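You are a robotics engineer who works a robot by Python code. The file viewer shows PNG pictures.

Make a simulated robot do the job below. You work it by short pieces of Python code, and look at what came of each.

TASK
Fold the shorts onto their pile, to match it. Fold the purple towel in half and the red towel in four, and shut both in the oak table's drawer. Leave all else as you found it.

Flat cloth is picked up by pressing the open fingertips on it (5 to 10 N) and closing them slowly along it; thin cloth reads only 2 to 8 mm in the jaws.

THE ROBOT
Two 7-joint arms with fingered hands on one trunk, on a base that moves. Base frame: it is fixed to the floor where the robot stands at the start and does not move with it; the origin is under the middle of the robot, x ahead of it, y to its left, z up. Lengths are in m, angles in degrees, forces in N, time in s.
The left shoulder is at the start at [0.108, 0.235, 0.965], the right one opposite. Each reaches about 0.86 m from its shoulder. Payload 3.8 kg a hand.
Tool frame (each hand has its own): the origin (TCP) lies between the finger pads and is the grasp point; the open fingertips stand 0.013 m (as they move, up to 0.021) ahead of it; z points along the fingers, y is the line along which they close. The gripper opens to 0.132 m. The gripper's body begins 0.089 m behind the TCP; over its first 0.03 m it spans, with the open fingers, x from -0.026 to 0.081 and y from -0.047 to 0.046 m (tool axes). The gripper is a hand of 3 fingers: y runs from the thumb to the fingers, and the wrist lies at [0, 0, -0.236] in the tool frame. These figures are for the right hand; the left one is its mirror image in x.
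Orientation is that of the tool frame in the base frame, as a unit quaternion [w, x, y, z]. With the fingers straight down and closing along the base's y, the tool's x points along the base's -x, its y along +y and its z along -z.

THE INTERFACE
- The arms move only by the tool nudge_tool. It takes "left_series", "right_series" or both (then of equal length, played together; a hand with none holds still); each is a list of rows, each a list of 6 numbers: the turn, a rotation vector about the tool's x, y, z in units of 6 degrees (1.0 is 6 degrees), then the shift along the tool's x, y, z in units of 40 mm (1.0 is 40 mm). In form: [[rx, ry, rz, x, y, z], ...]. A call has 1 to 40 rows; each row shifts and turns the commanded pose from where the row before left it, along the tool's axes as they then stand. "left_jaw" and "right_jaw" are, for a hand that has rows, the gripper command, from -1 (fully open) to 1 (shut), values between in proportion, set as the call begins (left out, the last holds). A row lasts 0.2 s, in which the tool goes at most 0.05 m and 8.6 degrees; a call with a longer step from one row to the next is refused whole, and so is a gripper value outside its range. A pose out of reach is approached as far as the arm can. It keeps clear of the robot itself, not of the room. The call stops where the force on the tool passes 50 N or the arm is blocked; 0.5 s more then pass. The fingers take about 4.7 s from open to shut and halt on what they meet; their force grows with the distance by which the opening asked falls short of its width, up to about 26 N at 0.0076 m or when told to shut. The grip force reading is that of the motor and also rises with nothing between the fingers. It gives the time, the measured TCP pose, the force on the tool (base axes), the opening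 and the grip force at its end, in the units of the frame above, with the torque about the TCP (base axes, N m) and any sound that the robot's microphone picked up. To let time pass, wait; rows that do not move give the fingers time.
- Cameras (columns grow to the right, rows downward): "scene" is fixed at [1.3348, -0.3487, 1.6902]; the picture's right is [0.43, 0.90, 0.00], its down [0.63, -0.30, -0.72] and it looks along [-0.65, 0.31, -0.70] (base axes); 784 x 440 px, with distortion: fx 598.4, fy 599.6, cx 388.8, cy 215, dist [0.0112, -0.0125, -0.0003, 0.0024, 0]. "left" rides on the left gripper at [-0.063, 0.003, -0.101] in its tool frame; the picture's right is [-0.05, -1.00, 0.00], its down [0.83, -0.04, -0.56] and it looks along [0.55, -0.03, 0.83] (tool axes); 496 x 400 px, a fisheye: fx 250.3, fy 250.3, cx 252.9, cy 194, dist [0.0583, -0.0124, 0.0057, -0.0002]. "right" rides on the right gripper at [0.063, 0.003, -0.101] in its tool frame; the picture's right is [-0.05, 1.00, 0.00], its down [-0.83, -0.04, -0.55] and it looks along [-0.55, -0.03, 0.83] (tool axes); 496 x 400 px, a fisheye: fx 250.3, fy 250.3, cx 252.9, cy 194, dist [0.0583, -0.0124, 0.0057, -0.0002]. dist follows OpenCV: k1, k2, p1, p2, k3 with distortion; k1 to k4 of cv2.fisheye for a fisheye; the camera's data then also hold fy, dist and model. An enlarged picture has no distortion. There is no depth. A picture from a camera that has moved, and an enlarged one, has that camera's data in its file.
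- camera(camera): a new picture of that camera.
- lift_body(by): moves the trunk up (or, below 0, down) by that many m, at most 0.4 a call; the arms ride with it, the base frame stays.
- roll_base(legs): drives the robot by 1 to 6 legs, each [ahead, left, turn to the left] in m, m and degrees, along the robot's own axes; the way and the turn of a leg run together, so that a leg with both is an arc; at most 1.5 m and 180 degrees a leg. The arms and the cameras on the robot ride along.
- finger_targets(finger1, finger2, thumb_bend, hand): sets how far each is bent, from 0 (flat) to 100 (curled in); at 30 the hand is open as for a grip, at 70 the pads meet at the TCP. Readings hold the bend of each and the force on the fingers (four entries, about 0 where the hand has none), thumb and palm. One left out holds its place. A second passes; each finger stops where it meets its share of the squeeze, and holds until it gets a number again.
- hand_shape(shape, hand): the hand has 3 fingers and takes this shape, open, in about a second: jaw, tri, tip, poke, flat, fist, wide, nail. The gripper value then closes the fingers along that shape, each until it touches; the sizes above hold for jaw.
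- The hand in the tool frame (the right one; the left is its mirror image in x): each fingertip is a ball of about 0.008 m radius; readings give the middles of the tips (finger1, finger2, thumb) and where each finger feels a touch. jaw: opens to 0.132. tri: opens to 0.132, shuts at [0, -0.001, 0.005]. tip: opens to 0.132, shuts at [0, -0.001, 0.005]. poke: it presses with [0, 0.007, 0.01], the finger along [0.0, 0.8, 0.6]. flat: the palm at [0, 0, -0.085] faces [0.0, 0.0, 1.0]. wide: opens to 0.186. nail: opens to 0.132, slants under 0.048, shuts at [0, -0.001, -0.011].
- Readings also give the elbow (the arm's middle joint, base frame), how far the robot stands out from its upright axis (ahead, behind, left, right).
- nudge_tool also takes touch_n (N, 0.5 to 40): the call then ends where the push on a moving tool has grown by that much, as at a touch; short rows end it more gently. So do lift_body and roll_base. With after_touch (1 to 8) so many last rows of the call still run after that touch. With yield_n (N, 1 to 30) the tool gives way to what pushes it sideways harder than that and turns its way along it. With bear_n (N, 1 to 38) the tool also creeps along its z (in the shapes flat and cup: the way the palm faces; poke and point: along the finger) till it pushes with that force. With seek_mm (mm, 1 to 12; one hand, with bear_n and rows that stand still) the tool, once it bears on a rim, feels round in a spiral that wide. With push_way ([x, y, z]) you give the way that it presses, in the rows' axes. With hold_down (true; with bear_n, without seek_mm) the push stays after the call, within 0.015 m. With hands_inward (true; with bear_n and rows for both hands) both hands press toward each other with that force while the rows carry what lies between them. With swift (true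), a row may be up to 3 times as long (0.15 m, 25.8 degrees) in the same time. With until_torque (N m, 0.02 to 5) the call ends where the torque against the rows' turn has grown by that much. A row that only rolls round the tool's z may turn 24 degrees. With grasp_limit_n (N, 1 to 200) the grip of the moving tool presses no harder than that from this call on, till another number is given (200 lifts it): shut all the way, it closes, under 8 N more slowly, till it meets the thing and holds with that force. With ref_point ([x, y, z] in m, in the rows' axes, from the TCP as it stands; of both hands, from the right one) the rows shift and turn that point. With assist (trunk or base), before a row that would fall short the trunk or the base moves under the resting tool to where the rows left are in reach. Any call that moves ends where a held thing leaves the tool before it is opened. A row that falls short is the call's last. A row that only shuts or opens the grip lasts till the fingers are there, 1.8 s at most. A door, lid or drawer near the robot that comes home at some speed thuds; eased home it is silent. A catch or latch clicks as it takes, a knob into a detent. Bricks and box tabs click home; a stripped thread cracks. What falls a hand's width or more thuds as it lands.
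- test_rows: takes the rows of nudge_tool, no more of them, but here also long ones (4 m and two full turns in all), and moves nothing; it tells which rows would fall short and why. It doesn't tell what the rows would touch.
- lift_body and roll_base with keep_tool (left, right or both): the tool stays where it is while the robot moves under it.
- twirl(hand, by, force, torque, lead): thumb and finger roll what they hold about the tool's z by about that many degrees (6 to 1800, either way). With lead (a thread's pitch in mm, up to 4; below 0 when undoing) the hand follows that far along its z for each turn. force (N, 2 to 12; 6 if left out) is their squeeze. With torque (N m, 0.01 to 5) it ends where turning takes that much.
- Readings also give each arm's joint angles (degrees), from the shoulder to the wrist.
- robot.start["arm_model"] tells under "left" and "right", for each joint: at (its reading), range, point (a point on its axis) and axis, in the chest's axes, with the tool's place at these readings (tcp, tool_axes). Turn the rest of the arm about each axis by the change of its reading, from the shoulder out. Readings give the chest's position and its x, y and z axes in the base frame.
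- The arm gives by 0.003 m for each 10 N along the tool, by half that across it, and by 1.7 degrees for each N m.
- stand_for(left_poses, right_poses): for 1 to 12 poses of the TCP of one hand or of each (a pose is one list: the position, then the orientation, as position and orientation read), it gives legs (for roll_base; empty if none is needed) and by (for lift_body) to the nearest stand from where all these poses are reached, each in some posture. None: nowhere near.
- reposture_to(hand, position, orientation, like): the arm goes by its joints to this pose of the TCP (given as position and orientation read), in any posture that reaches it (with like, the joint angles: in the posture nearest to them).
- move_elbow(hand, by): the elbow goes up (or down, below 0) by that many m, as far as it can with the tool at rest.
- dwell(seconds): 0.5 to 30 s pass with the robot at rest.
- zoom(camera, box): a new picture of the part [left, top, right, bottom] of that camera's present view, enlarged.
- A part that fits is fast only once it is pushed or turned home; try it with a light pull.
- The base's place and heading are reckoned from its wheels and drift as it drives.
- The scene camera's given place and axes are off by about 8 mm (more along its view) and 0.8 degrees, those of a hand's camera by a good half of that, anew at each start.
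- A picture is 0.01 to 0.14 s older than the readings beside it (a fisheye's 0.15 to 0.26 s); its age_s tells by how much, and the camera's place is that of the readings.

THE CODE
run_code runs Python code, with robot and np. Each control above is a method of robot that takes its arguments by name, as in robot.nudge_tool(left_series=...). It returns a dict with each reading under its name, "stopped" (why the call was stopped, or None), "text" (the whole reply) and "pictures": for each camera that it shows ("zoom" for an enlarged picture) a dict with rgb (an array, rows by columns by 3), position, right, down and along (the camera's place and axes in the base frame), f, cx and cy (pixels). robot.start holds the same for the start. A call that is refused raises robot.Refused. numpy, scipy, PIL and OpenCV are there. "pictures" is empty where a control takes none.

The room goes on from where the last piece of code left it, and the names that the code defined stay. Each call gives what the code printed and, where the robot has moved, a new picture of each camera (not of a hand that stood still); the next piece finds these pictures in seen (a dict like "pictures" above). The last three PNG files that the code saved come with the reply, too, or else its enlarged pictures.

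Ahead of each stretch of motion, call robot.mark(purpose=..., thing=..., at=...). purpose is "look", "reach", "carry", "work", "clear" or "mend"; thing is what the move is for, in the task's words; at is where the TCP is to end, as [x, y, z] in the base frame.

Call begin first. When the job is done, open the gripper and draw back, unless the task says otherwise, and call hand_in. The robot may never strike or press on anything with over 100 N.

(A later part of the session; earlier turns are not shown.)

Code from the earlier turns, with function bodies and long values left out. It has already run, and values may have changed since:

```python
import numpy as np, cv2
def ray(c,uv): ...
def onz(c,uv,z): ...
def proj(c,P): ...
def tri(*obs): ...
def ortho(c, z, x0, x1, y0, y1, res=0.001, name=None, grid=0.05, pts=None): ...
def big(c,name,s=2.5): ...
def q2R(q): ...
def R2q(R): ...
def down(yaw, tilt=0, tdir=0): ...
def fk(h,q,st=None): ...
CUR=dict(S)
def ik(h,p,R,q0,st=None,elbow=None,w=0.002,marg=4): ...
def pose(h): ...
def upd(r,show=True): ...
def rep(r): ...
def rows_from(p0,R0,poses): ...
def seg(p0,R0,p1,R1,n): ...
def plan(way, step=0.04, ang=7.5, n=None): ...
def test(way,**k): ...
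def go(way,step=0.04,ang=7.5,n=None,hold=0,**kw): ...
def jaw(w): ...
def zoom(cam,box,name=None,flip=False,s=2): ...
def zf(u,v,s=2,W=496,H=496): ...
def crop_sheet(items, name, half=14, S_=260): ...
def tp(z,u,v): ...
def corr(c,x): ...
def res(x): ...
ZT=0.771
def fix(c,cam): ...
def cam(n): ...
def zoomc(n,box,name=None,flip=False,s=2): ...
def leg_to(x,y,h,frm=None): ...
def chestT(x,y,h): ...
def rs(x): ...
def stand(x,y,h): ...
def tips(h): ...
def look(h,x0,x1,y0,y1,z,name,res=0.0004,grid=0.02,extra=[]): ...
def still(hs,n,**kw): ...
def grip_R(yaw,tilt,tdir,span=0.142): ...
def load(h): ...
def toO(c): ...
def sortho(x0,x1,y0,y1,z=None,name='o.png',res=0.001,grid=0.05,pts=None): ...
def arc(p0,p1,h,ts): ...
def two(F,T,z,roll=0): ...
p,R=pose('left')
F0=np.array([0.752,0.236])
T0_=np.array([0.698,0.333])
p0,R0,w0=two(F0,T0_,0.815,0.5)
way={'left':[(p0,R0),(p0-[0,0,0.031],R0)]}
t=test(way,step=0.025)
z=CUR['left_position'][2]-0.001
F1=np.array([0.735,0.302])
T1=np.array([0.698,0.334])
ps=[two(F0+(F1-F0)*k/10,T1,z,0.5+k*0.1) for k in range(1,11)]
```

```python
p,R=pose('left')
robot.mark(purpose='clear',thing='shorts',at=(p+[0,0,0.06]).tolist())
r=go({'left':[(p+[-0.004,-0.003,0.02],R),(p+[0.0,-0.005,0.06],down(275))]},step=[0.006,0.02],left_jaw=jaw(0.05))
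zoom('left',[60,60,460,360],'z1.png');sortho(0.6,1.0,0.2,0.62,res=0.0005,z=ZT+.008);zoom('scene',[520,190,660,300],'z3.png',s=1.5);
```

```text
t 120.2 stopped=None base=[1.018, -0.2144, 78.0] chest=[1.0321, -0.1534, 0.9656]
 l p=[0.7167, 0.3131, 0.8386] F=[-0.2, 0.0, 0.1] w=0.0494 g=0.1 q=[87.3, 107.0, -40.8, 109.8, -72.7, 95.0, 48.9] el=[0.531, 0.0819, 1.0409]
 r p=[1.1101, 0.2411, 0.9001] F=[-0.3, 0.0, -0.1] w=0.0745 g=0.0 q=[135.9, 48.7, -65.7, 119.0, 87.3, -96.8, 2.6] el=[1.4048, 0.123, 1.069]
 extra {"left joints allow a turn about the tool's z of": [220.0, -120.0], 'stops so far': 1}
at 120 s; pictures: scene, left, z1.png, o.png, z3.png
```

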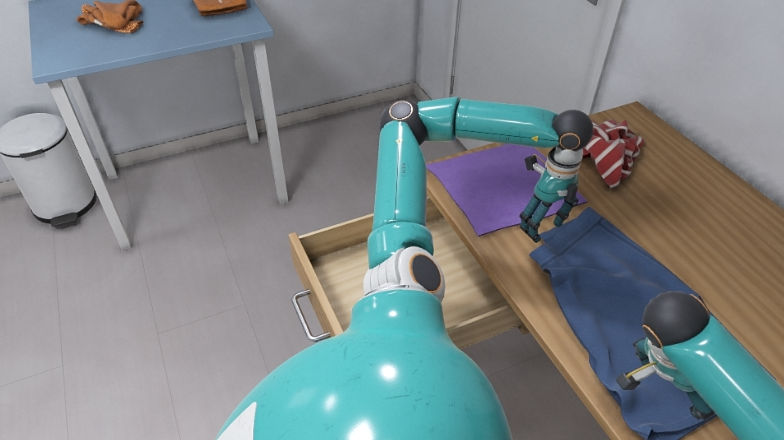

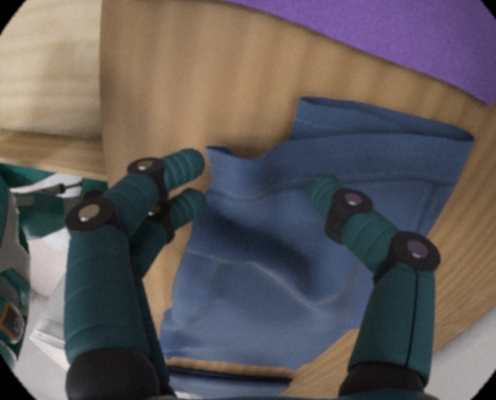

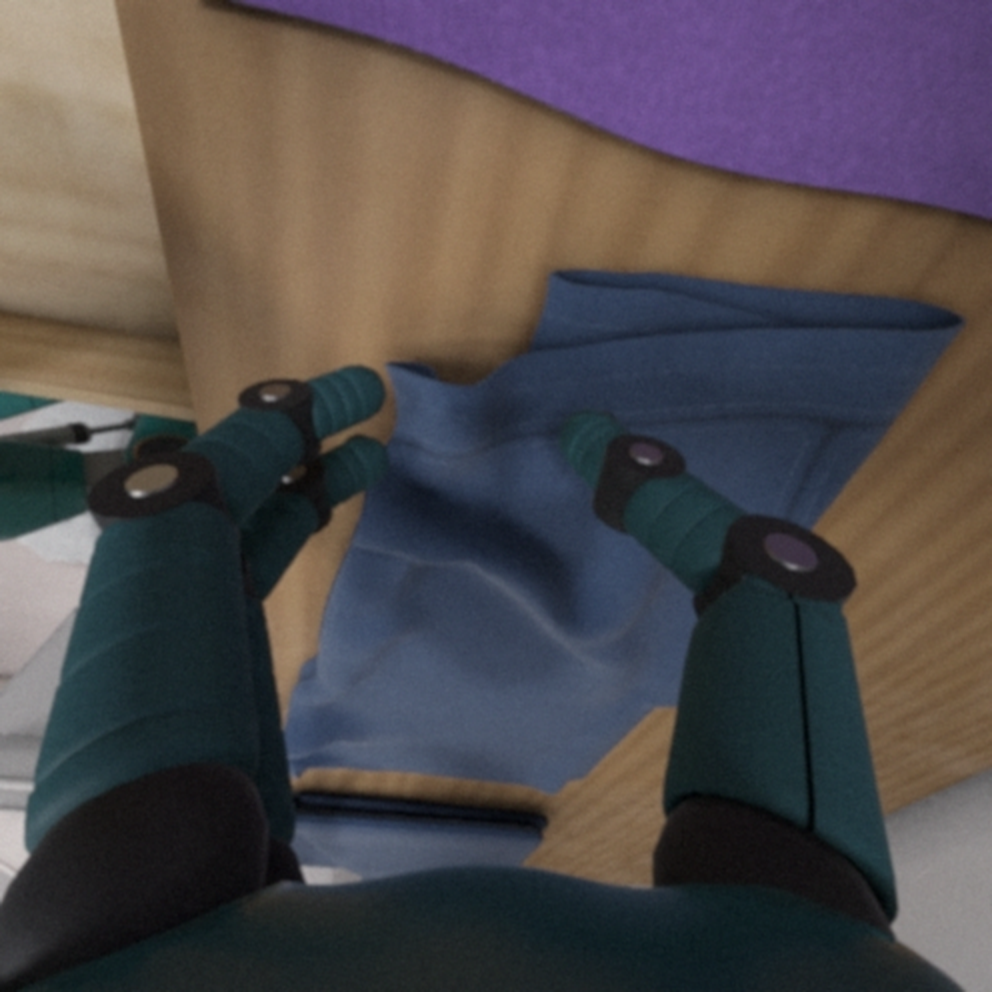

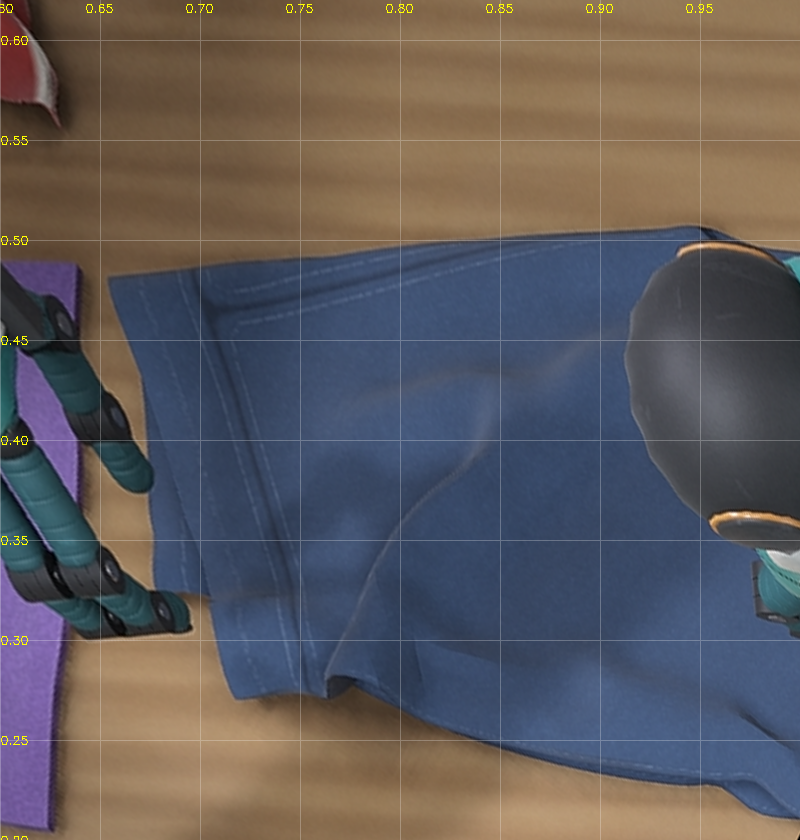

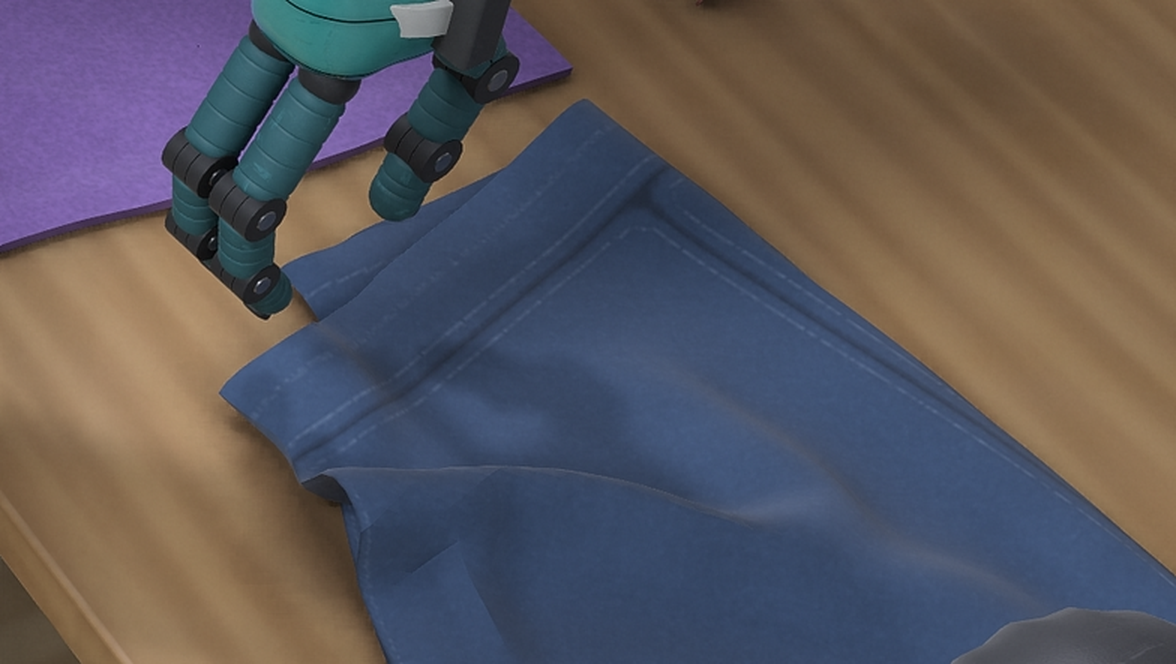

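```python
F0=np.array([0.750,0.243]);T0_=np.array([0.731,0.327])
p0,R0,w0=two(F0,T0_,0.812,1.5); print(w0)
robot.mark(purpose='mend',thing='shorts',at=[p0[0],p0[1],0.782])
r=go({'left':[(p0,R0),(p0-[0,0,0.028],R0)]},step=[0.015,0.012],left_jaw=jaw(w0))
r=still(['left'],4,bear_n=4)
print(load('left'))
zoom('left',[60,60,440,330],'z1.png');
```

```text
0.06962200647918047
t 122.1 stopped=None base=[1.018, -0.2144, 78.0] chest=[1.0322, -0.1536, 0.9656]
 l p=[0.7405, 0.285, 0.785] F=[-0.2, -0.3, 2.0] w=0.0688 g=0.1 q=[82.0, 107.9, -43.5, 119.2, -74.9, 85.8, 62.9] el=[0.529, 0.0778, 1.0389]
 r p=[1.1102, 0.2409, 0.9002] F=[-0.4, 0.1, -0.1] w=0.0745 g=0.0 q=[135.9, 48.7, -65.7, 119.0, 87.3, -96.8, 2.6] el=[1.4048, 0.123, 1.069]
 extra {"left joints allow a turn about the tool's z of": [230.0, -100.0], 'stops so far': 1}
t 123.0 stopped=None base=[1.018, -0.2144, 78.0] chest=[1.0322, -0.1536, 0.9656]
 l p=[0.7405, 0.2849, 0.7845] F=[0.2, -0.5, 3.4] w=0.0692 g=0.2 q=[81.9, 108.0, -43.5, 119.4, -75.0, 85.6, 63.0] el=[0.529, 0.0778, 1.0389]
 r p=[1.1102, 0.2409, 0.9001] F=[-0.2, 0.2, -0.1] w=0.0745 g=0.0 q=[135.9, 48.7, -65.7, 119.0, 87.3, -96.8, 2.6] el=[1.4048, 0.123, 1.069]
 extra {'left_mean force': [0.04, -0.3, 3.25], 'right_mean force': [-0.25, 0.05, -0.04], "left joints allow a turn about the tool's z of": [230.0, -100.0], 'stops so far': 1}
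{'F': array([ 0.1,  0.6, -3.4]), 'T': array([ 0.19, -0.02, -0.  ]), 'y': -0.056, 'tips': [[0.7387, 0.2409, 0.7799], [0.7612, 0.2455, 0.7805], [0.7315, 0.3278, 0.7795]]}
at 123 s; pictures: scene, left, z1.png
```

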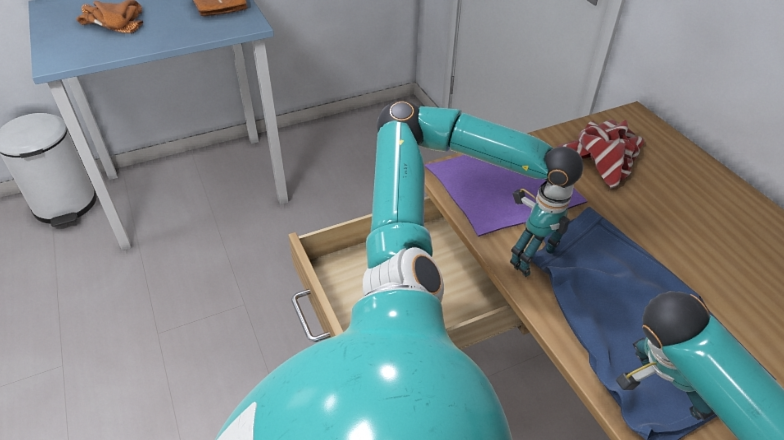

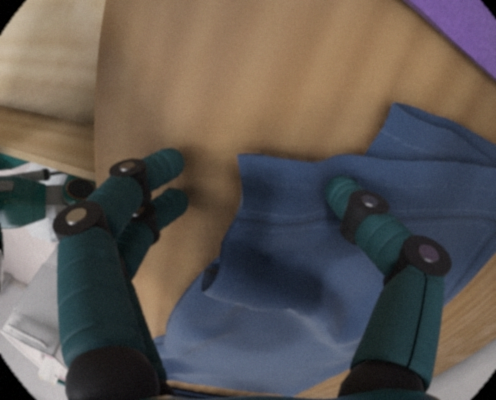

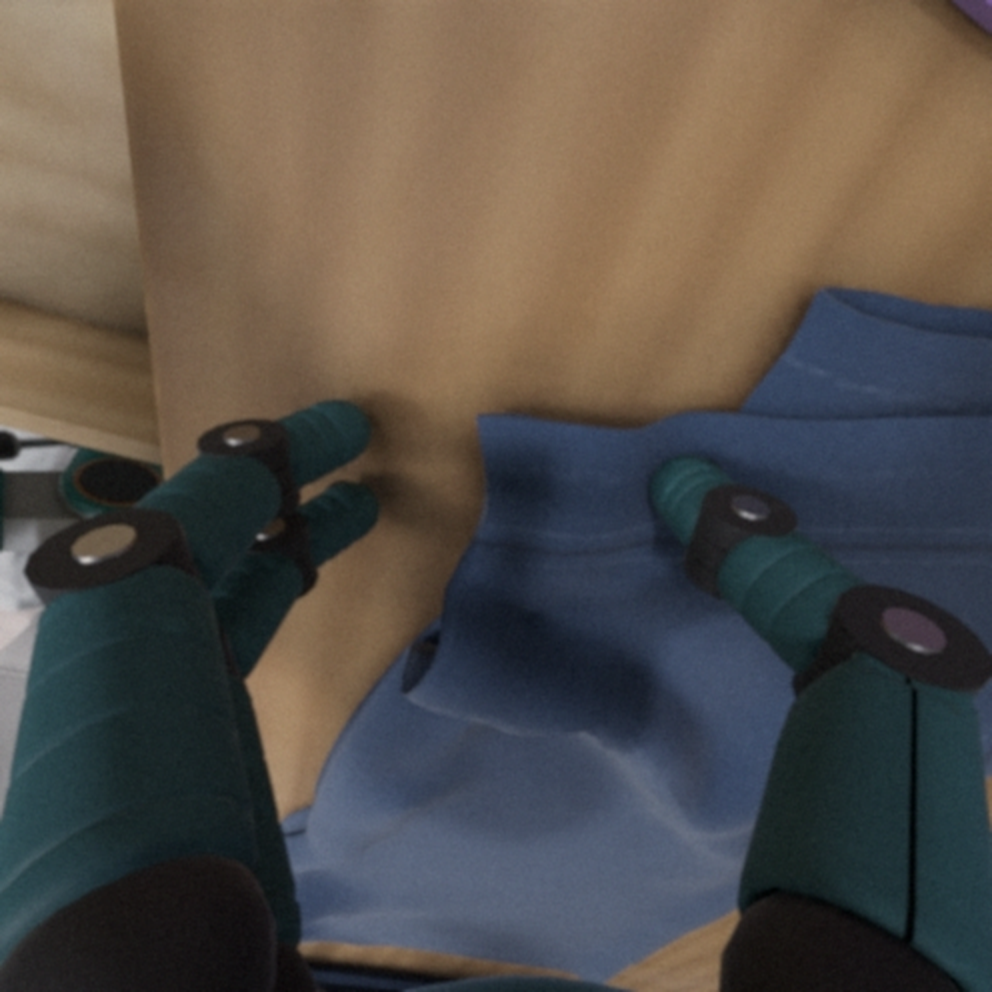

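```python
T1=np.array([0.7315,0.327]); u=(F0-T1)/np.linalg.norm(F0-T1)
ps=[]
for k in range(1,13):
    s=0.086-(0.086-0.019)*min(k/12,1); a,b,c=two(T1+u*s,T1,0.7825,-1.0); ps.append((a,b))
r=go({'left':ps},n=1,hold=3,left_jaw=1)
print(load('left'),CUR['left_finger forces'])
zoom('left',[120,100,400,330],'z1.png');zoom('scene',[500,190,640,300],'z3.png',s=1.5);
```

```text
t 126.5 stopped=None base=[1.018, -0.2143, 78.0] chest=[1.0322, -0.1535, 0.9656]
 l p=[0.7329, 0.3183, 0.7839] F=[-0.3, 0.7, 4.0] w=0.0 g=26.0 q=[82.3, 104.1, -42.9, 113.8, -79.1, 87.4, 60.8] el=[0.533, 0.0929, 1.0248]
 r p=[1.1102, 0.241, 0.9001] F=[0.0, 0.0, 0.0] w=0.0745 g=0.1 q=[135.9, 48.7, -65.7, 119.0, 87.3, -96.8, 2.6] el=[1.4048, 0.123, 1.069]
 extra {'left_mean force': [-0.31, -0.22, 5.12], 'right_mean force': [-0.25, 0.07, -0.04], "left joints allow a turn about the tool's z of": [230.0, -110.0], 'stops so far': 1}
{'F': array([-0.2, -0.8, -4. ]), 'T': array([ 0.1 , -0.01,  0.02]), 'y': -0.026, 'tips': [[0.7228, 0.3107, 0.7775], [0.7461, 0.3154, 0.7778], [0.7302, 0.3294, 0.7804]]} [0.0, 0.0, 0.0, 0.0, 0.1, 0.0]
at 127 s; pictures: scene, left, z1.png, z3.png
```

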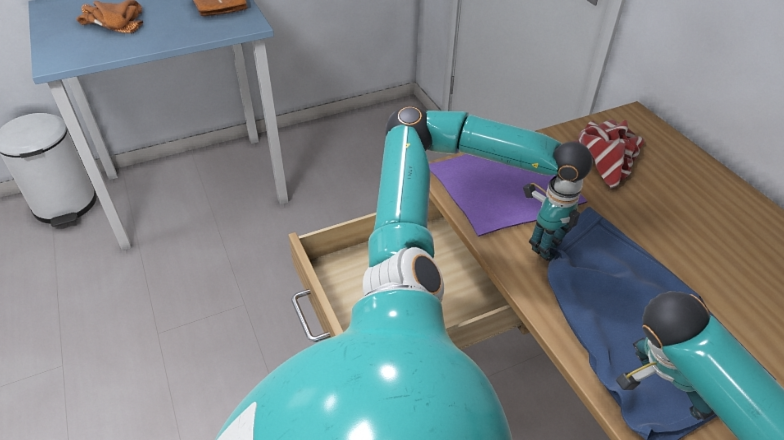

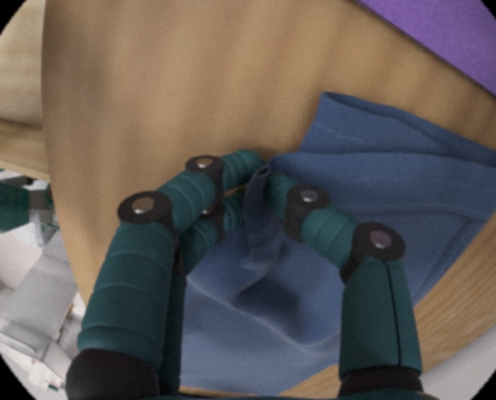

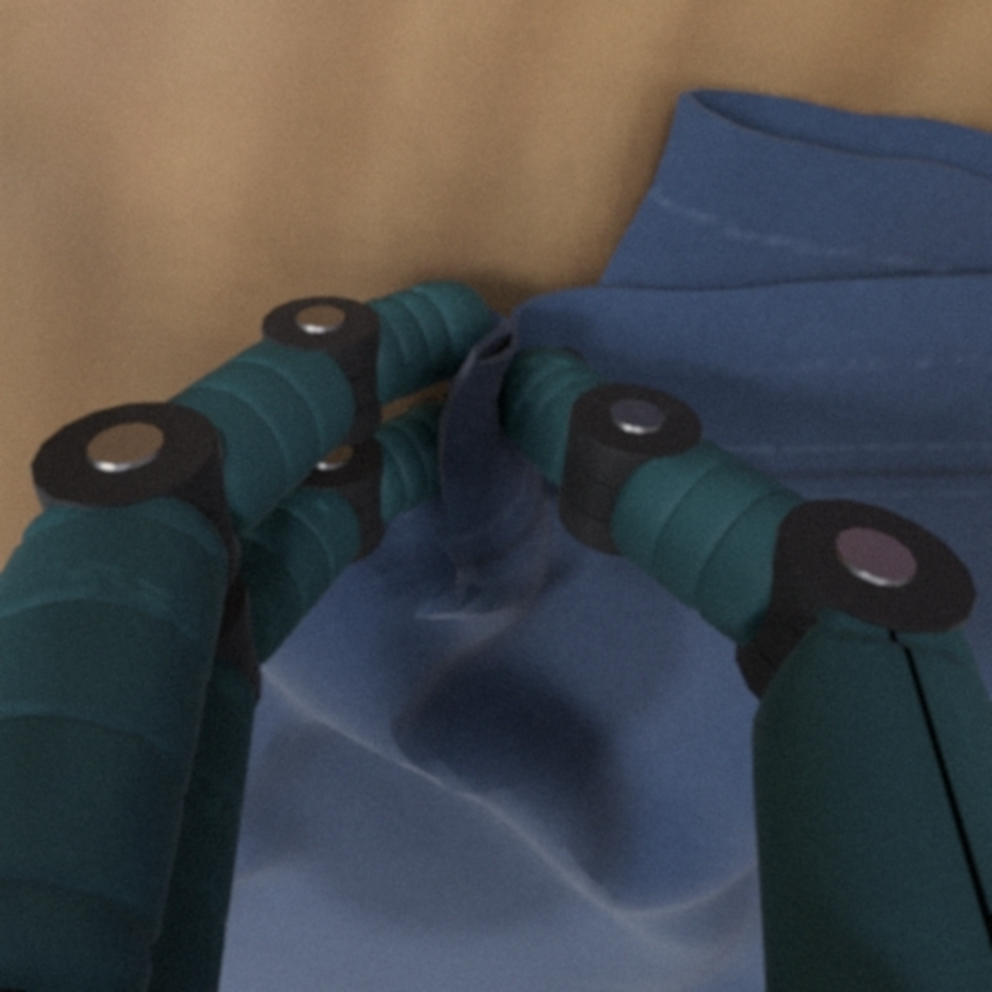

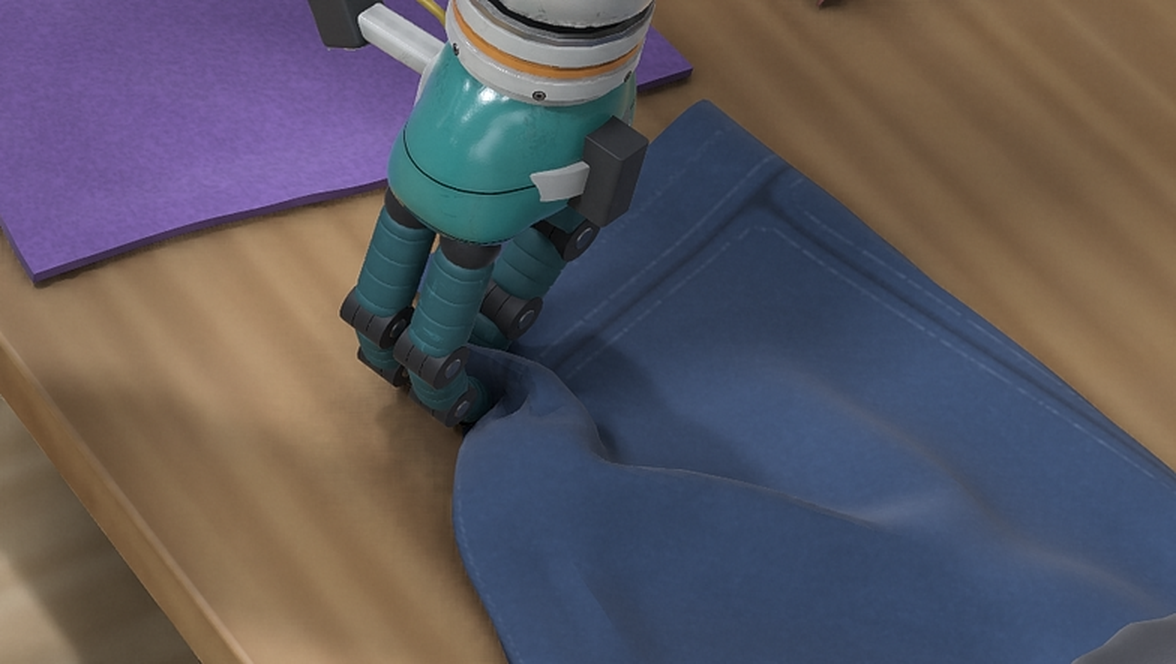

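```python
p,R=pose('left')
way={'left':[([0.728,0.33,0.815],down(283)),([0.718,0.375,0.865],down(280)),([0.708,0.43,0.88],down(278))]}
t=test(way,step=0.015)
if 'every row' in t['text']:
    robot.mark(purpose='mend',thing='shorts',at=[0.708,0.43,0.88])
    r=go(way,step=0.015)
zoom('scene',[500,160,700,320],'z3.png',s=1.5);sortho(0.6,1.0,0.2,0.62,res=0.0005,z=ZT+.004);
```

```text
every row is in reach
left fingertips at the last pose, as now bent (base frame): [[0.697, 0.424, 0.871], [0.721, 0.426, 0.871], [0.707, 0.441, 0.873]]
t 129.5 stopped=None base=[1.018, -0.2143, 78.0] chest=[1.0325, -0.1526, 0.9618]
 l p=[0.7085, 0.4307, 0.8769] F=[-0.4, -0.4, -0.2] w=0.0 g=26.0 q=[110.8, 87.1, -53.1, 76.8, -85.9, 109.1, 38.0] el=[0.5929, 0.1741, 1.0149]
 r p=[1.1102, 0.2413, 0.9002] F=[-0.4, 0.0, 0.5] w=0.0745 g=0.0 q=[136.5, 48.7, -65.4, 118.8, 87.8, -97.3, 2.5] el=[1.4038, 0.124, 1.0668]
 extra {"left joints allow a turn about the tool's z of": [210.0, -130.0], 'stops so far': 1}
at 130 s; pictures: scene, left, z3.png, o.png
```

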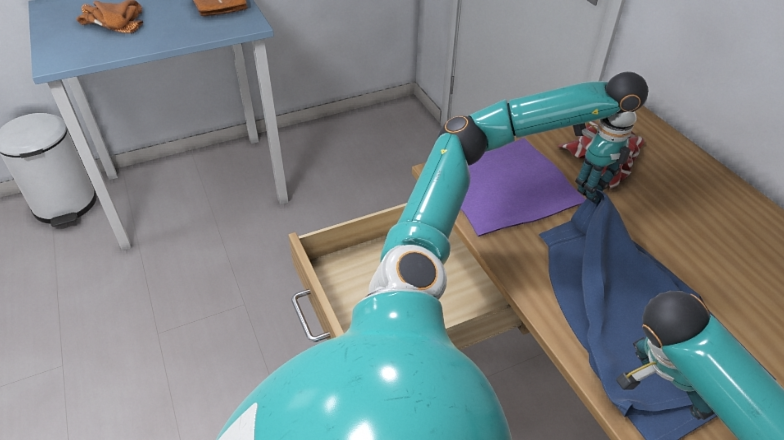

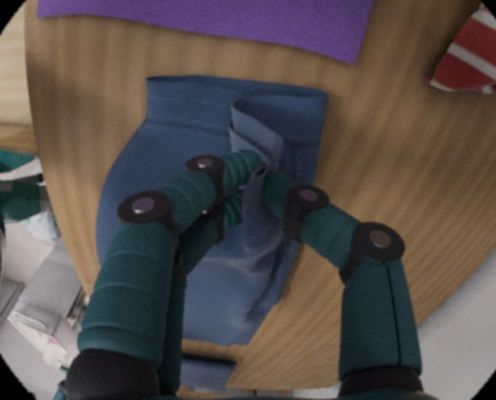

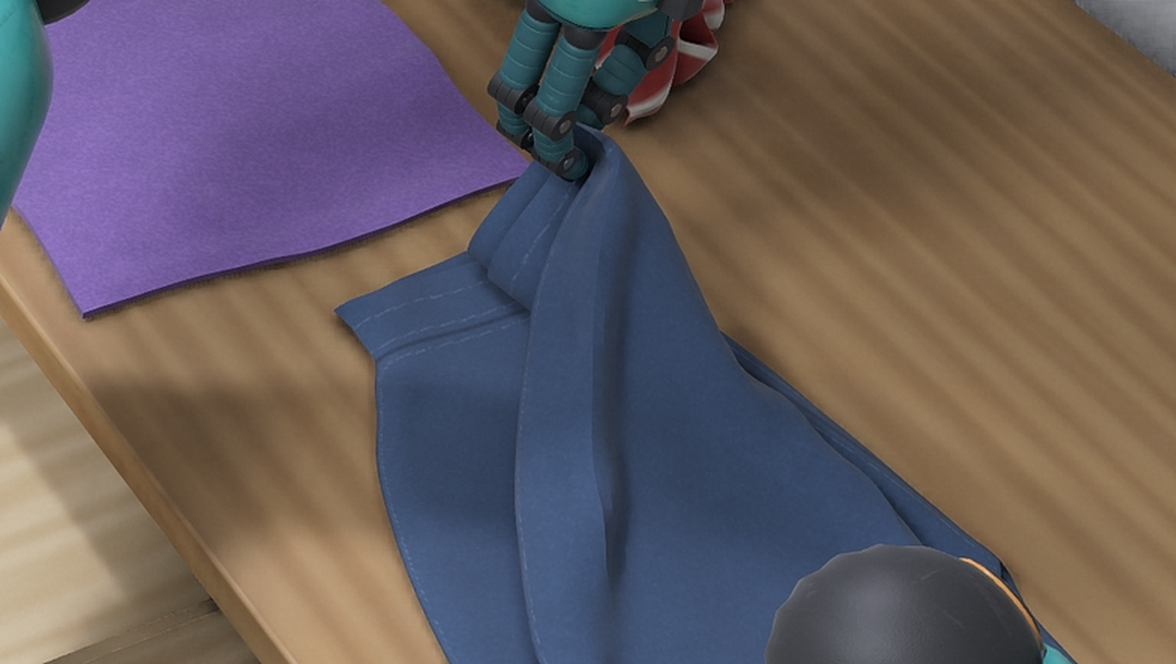

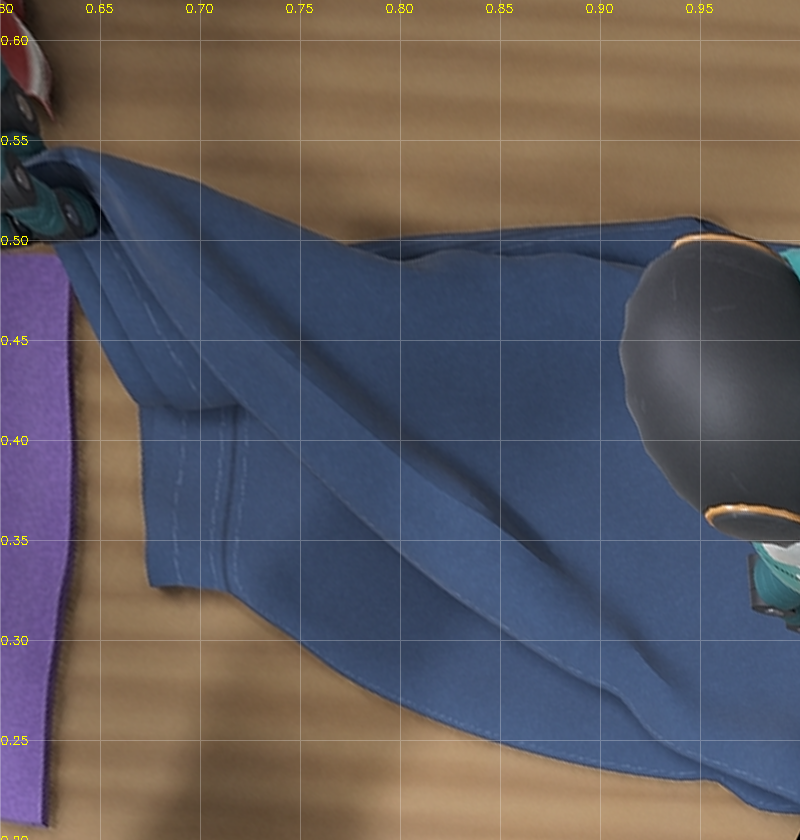

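```python
way={'left':[([0.714,0.375,0.85],down(280)),([0.717,0.335,0.812],down(280)),([0.716,0.325,0.792],down(280)),([0.70,0.39,0.791],down(277))]}
t=test(way,step=0.015)
if 'every row' in t['text']:
    robot.mark(purpose='mend',thing='shorts',at=[0.70,0.39,0.791])
    r=go(way,step=[0.02,0.015,0.012,0.01])
zoom('scene',[500,160,700,320],'z3.png',s=1.5);sortho(0.6,1.2,0.15,0.62,res=0.0006,z=ZT+.008);
```

```text
every row is in reach
left fingertips at the last pose, as now bent (base frame): [[0.689, 0.382, 0.785], [0.713, 0.384, 0.785], [0.699, 0.399, 0.787]]
t 133.5 stopped=None base=[1.018, -0.2143, 78.0] chest=[1.0325, -0.1529, 0.9621]
 l p=[0.7007, 0.3889, 0.7922] F=[-0.3, -0.5, 0.7] w=0.0 g=25.7 q=[95.3, 96.5, -53.2, 93.6, -81.2, 93.7, 42.4] el=[0.553, 0.13, 1.006]
 r p=[1.1102, 0.2411, 0.9001] F=[-0.3, 0.1, -0.1] w=0.0745 g=0.0 q=[136.5, 48.7, -65.4, 118.8, 87.8, -97.2, 2.5] el=[1.4038, 0.124, 1.0668]
 extra {"left joints allow a turn about the tool's z of": [210.0, -130.0], 'stops so far': 1}
at 133 s; pictures: scene, left, z3.png, o.png
```

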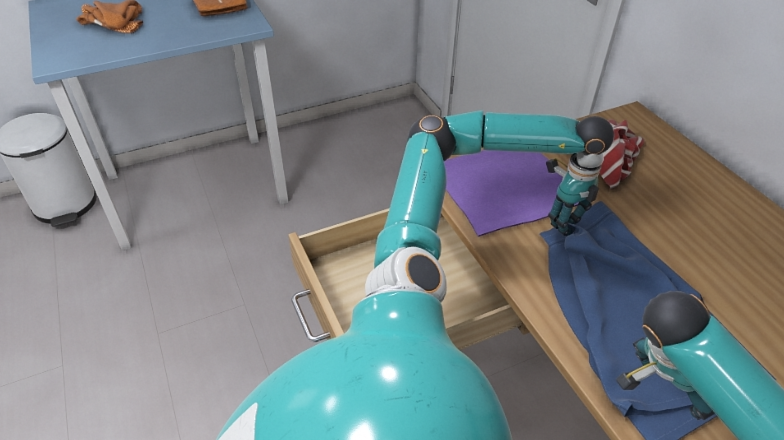

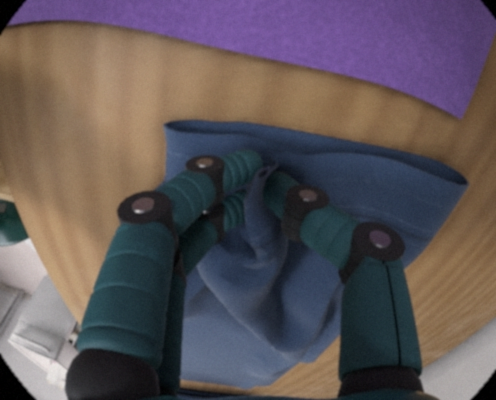

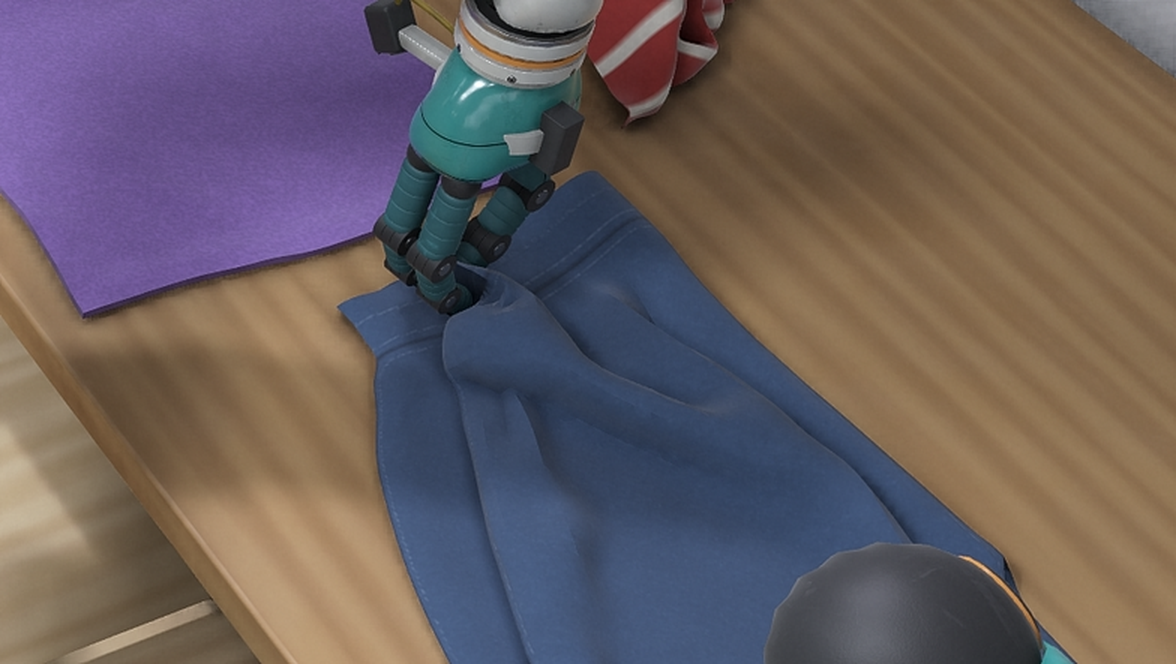

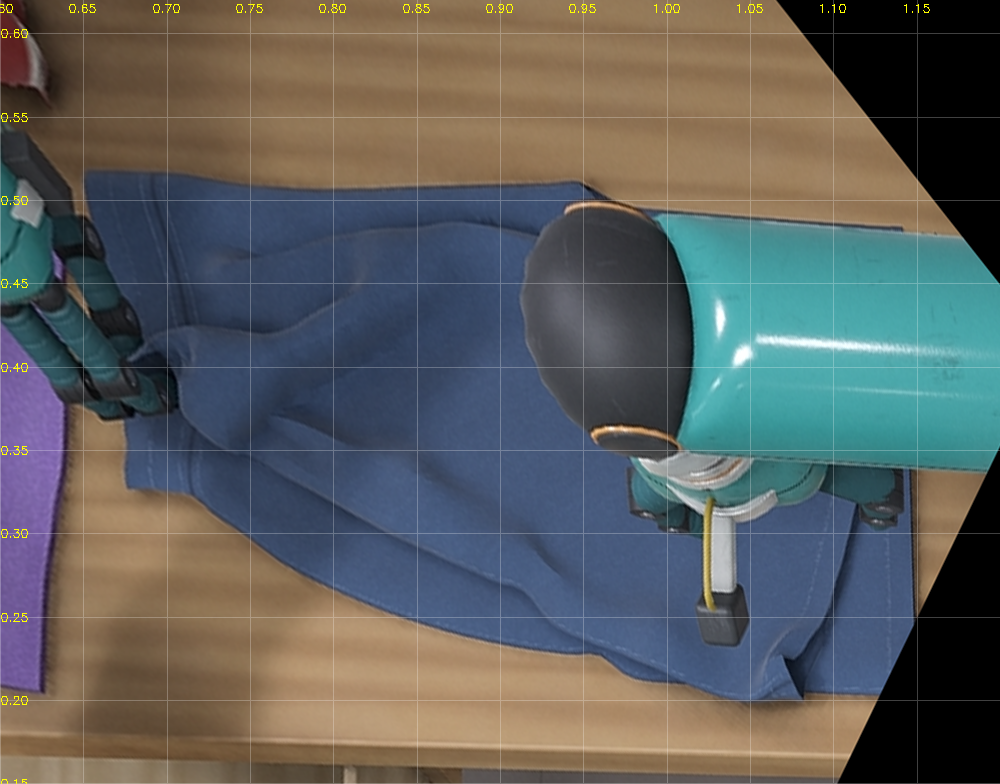

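```python
zr=zoomc('right',[150,0,340,120],'z1.png',True,2.2)
look('right',0.9,1.3,0.15,0.52,ZT+.014,'o2.png',res=0.0005,grid=0.02);
zs_=toO(zoomc('scene',[590,380,700,440],'z3.png',s=1.5))
```

```text
at 133 s; pictures: z1.png, o2.png, z3.png
```

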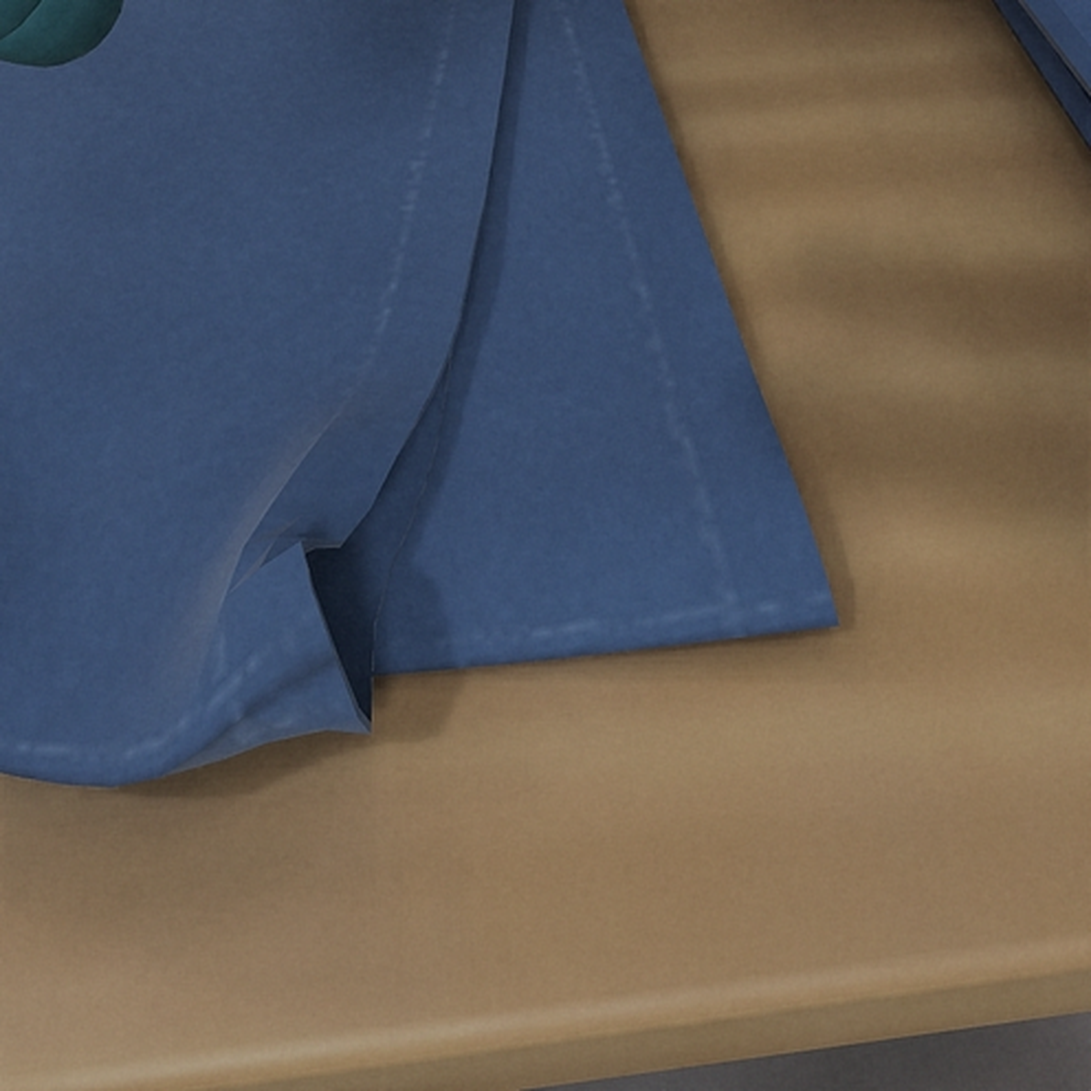

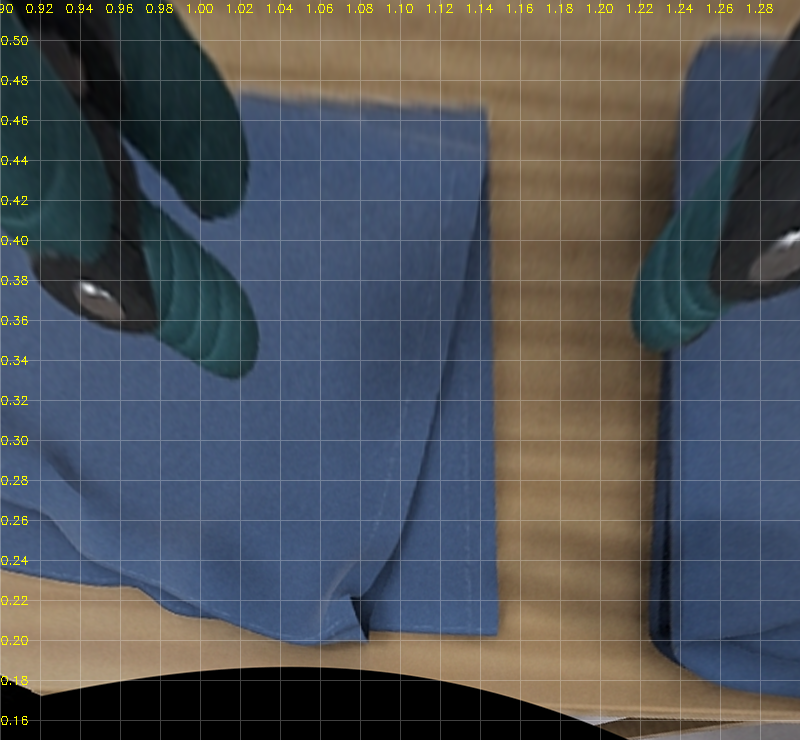

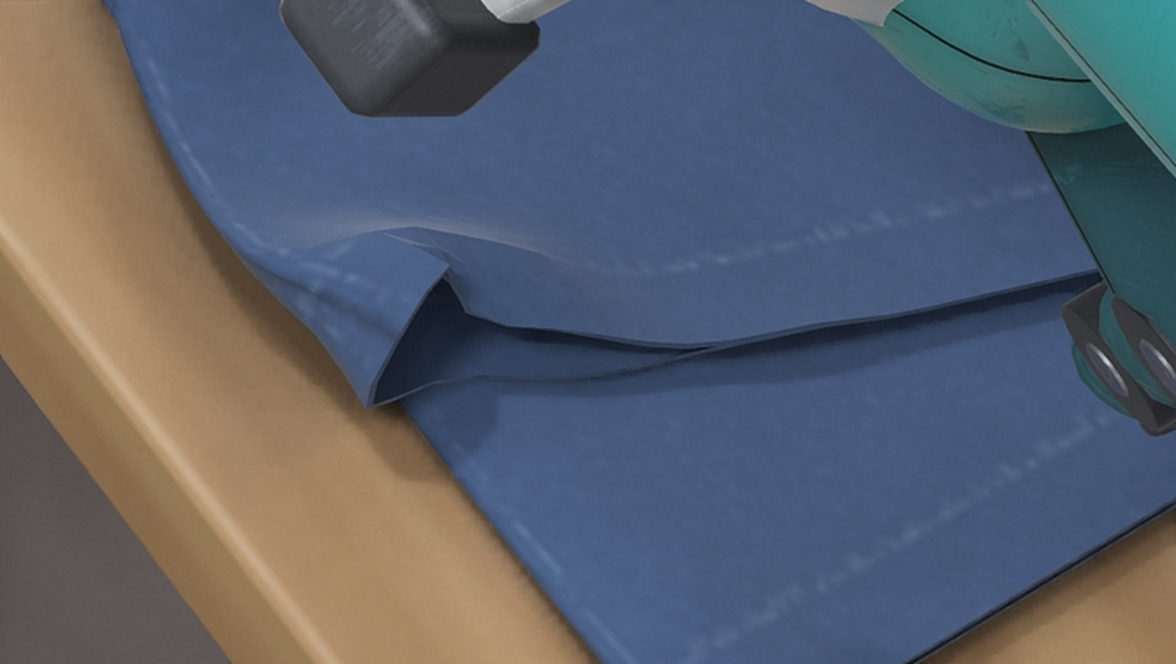

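```python
def zf2(u,v,s,W=496,H=496): return zf(u,v,s,W,H)
for nm,a,b in(('tip',(370,733),(370,406)),('peak',(303,542),(447,267)),('notch',(340,546),(467,315))):
    print(nm,tri((zr,zf2(*a,2.2)),(zs_,(b[0]/1.5,b[1]/1.5))))
print(onz(zr,zf2(838,625,2.2),0.777),onz(zr,zf2(373,675,2.2),0.777),onz(zs_,(400/1.5,402/1.5),0.775))
```

```text
tip (array([1.0827, 0.201 , 0.7782]), [0.0005, 0.0005])
peak (array([1.075 , 0.2182, 0.7941]), [0.0011, 0.0011])
notch (array([1.0791, 0.2222, 0.7832]), [0.0009, 0.0009])
[[1.15018774 0.20540469 0.777     ]] [[1.08352408 0.2083314  0.777     ]] [[1.08288323 0.20724012 0.775     ]]
at 133 s; pictures: none, as the robot has not moved
```

```python
RR=down(268)
way={'right':[([1.07,0.218,0.83],RR),([1.067,0.216,0.7925],RR)],'left':[([0.698,0.38,0.793],down(276)),([0.697,0.373,0.793],down(275))]}
t=test(way,step=[0.03,0.01])
if 'every row' in t['text']:
    robot.mark(purpose='mend',thing='shorts',at=[1.067,0.216,0.7925])
    r=go(way,step=[0.03,0.01],right_jaw=jaw(0.046))
    print(load('right'))
    zoom('right',[120,80,400,300],'z1.png');zs_=toO(zoomc('scene',[580,360,720,440],'z3.png',s=1.5))
```

```text
every row is in reach
left fingertips at the last pose, as now bent (base frame): [[0.685, 0.366, 0.787], [0.709, 0.367, 0.787], [0.696, 0.382, 0.789]]
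right fingertips at the last pose, as now bent (base frame): [[1.077, 0.171, 0.787], [1.053, 0.171, 0.787], [1.069, 0.262, 0.788]]
t 137.3 stopped=None base=[1.018, -0.2144, 78.0] chest=[1.0319, -0.1535, 0.9668]
 l p=[0.6962, 0.3725, 0.7929] F=[0.2, 0.1, 0.0] w=0.0 g=26.0 q=[93.0, 99.8, -53.2, 97.4, -79.6, 91.2, 41.0] el=[0.5438, 0.1148, 1.0181]
 r p=[1.0675, 0.2159, 0.7925] F=[-0.4, -0.1, 0.0] w=0.0458 g=0.1 q=[124.8, 36.5, -69.2, 104.3, 95.3, -96.2, -93.9] el=[1.3581, 0.1558, 0.995]
 extra {"left joints allow a turn about the tool's z of": [210.0, -130.0], "right joints allow a turn about the tool's z of": [270.0, -70.0], 'stops so far': 1}
{'F': array([-0.4,  0.1, -0. ]), 'T': array([0.04, 0.06, 0.  ]), 'y': None, 'tips': [[1.0785, 0.1849, 0.7884], [1.0536, 0.1852, 0.7878], [1.0686, 0.2477, 0.7882]]}
at 137 s; pictures: scene, right, left, z1.png, z3.png
```

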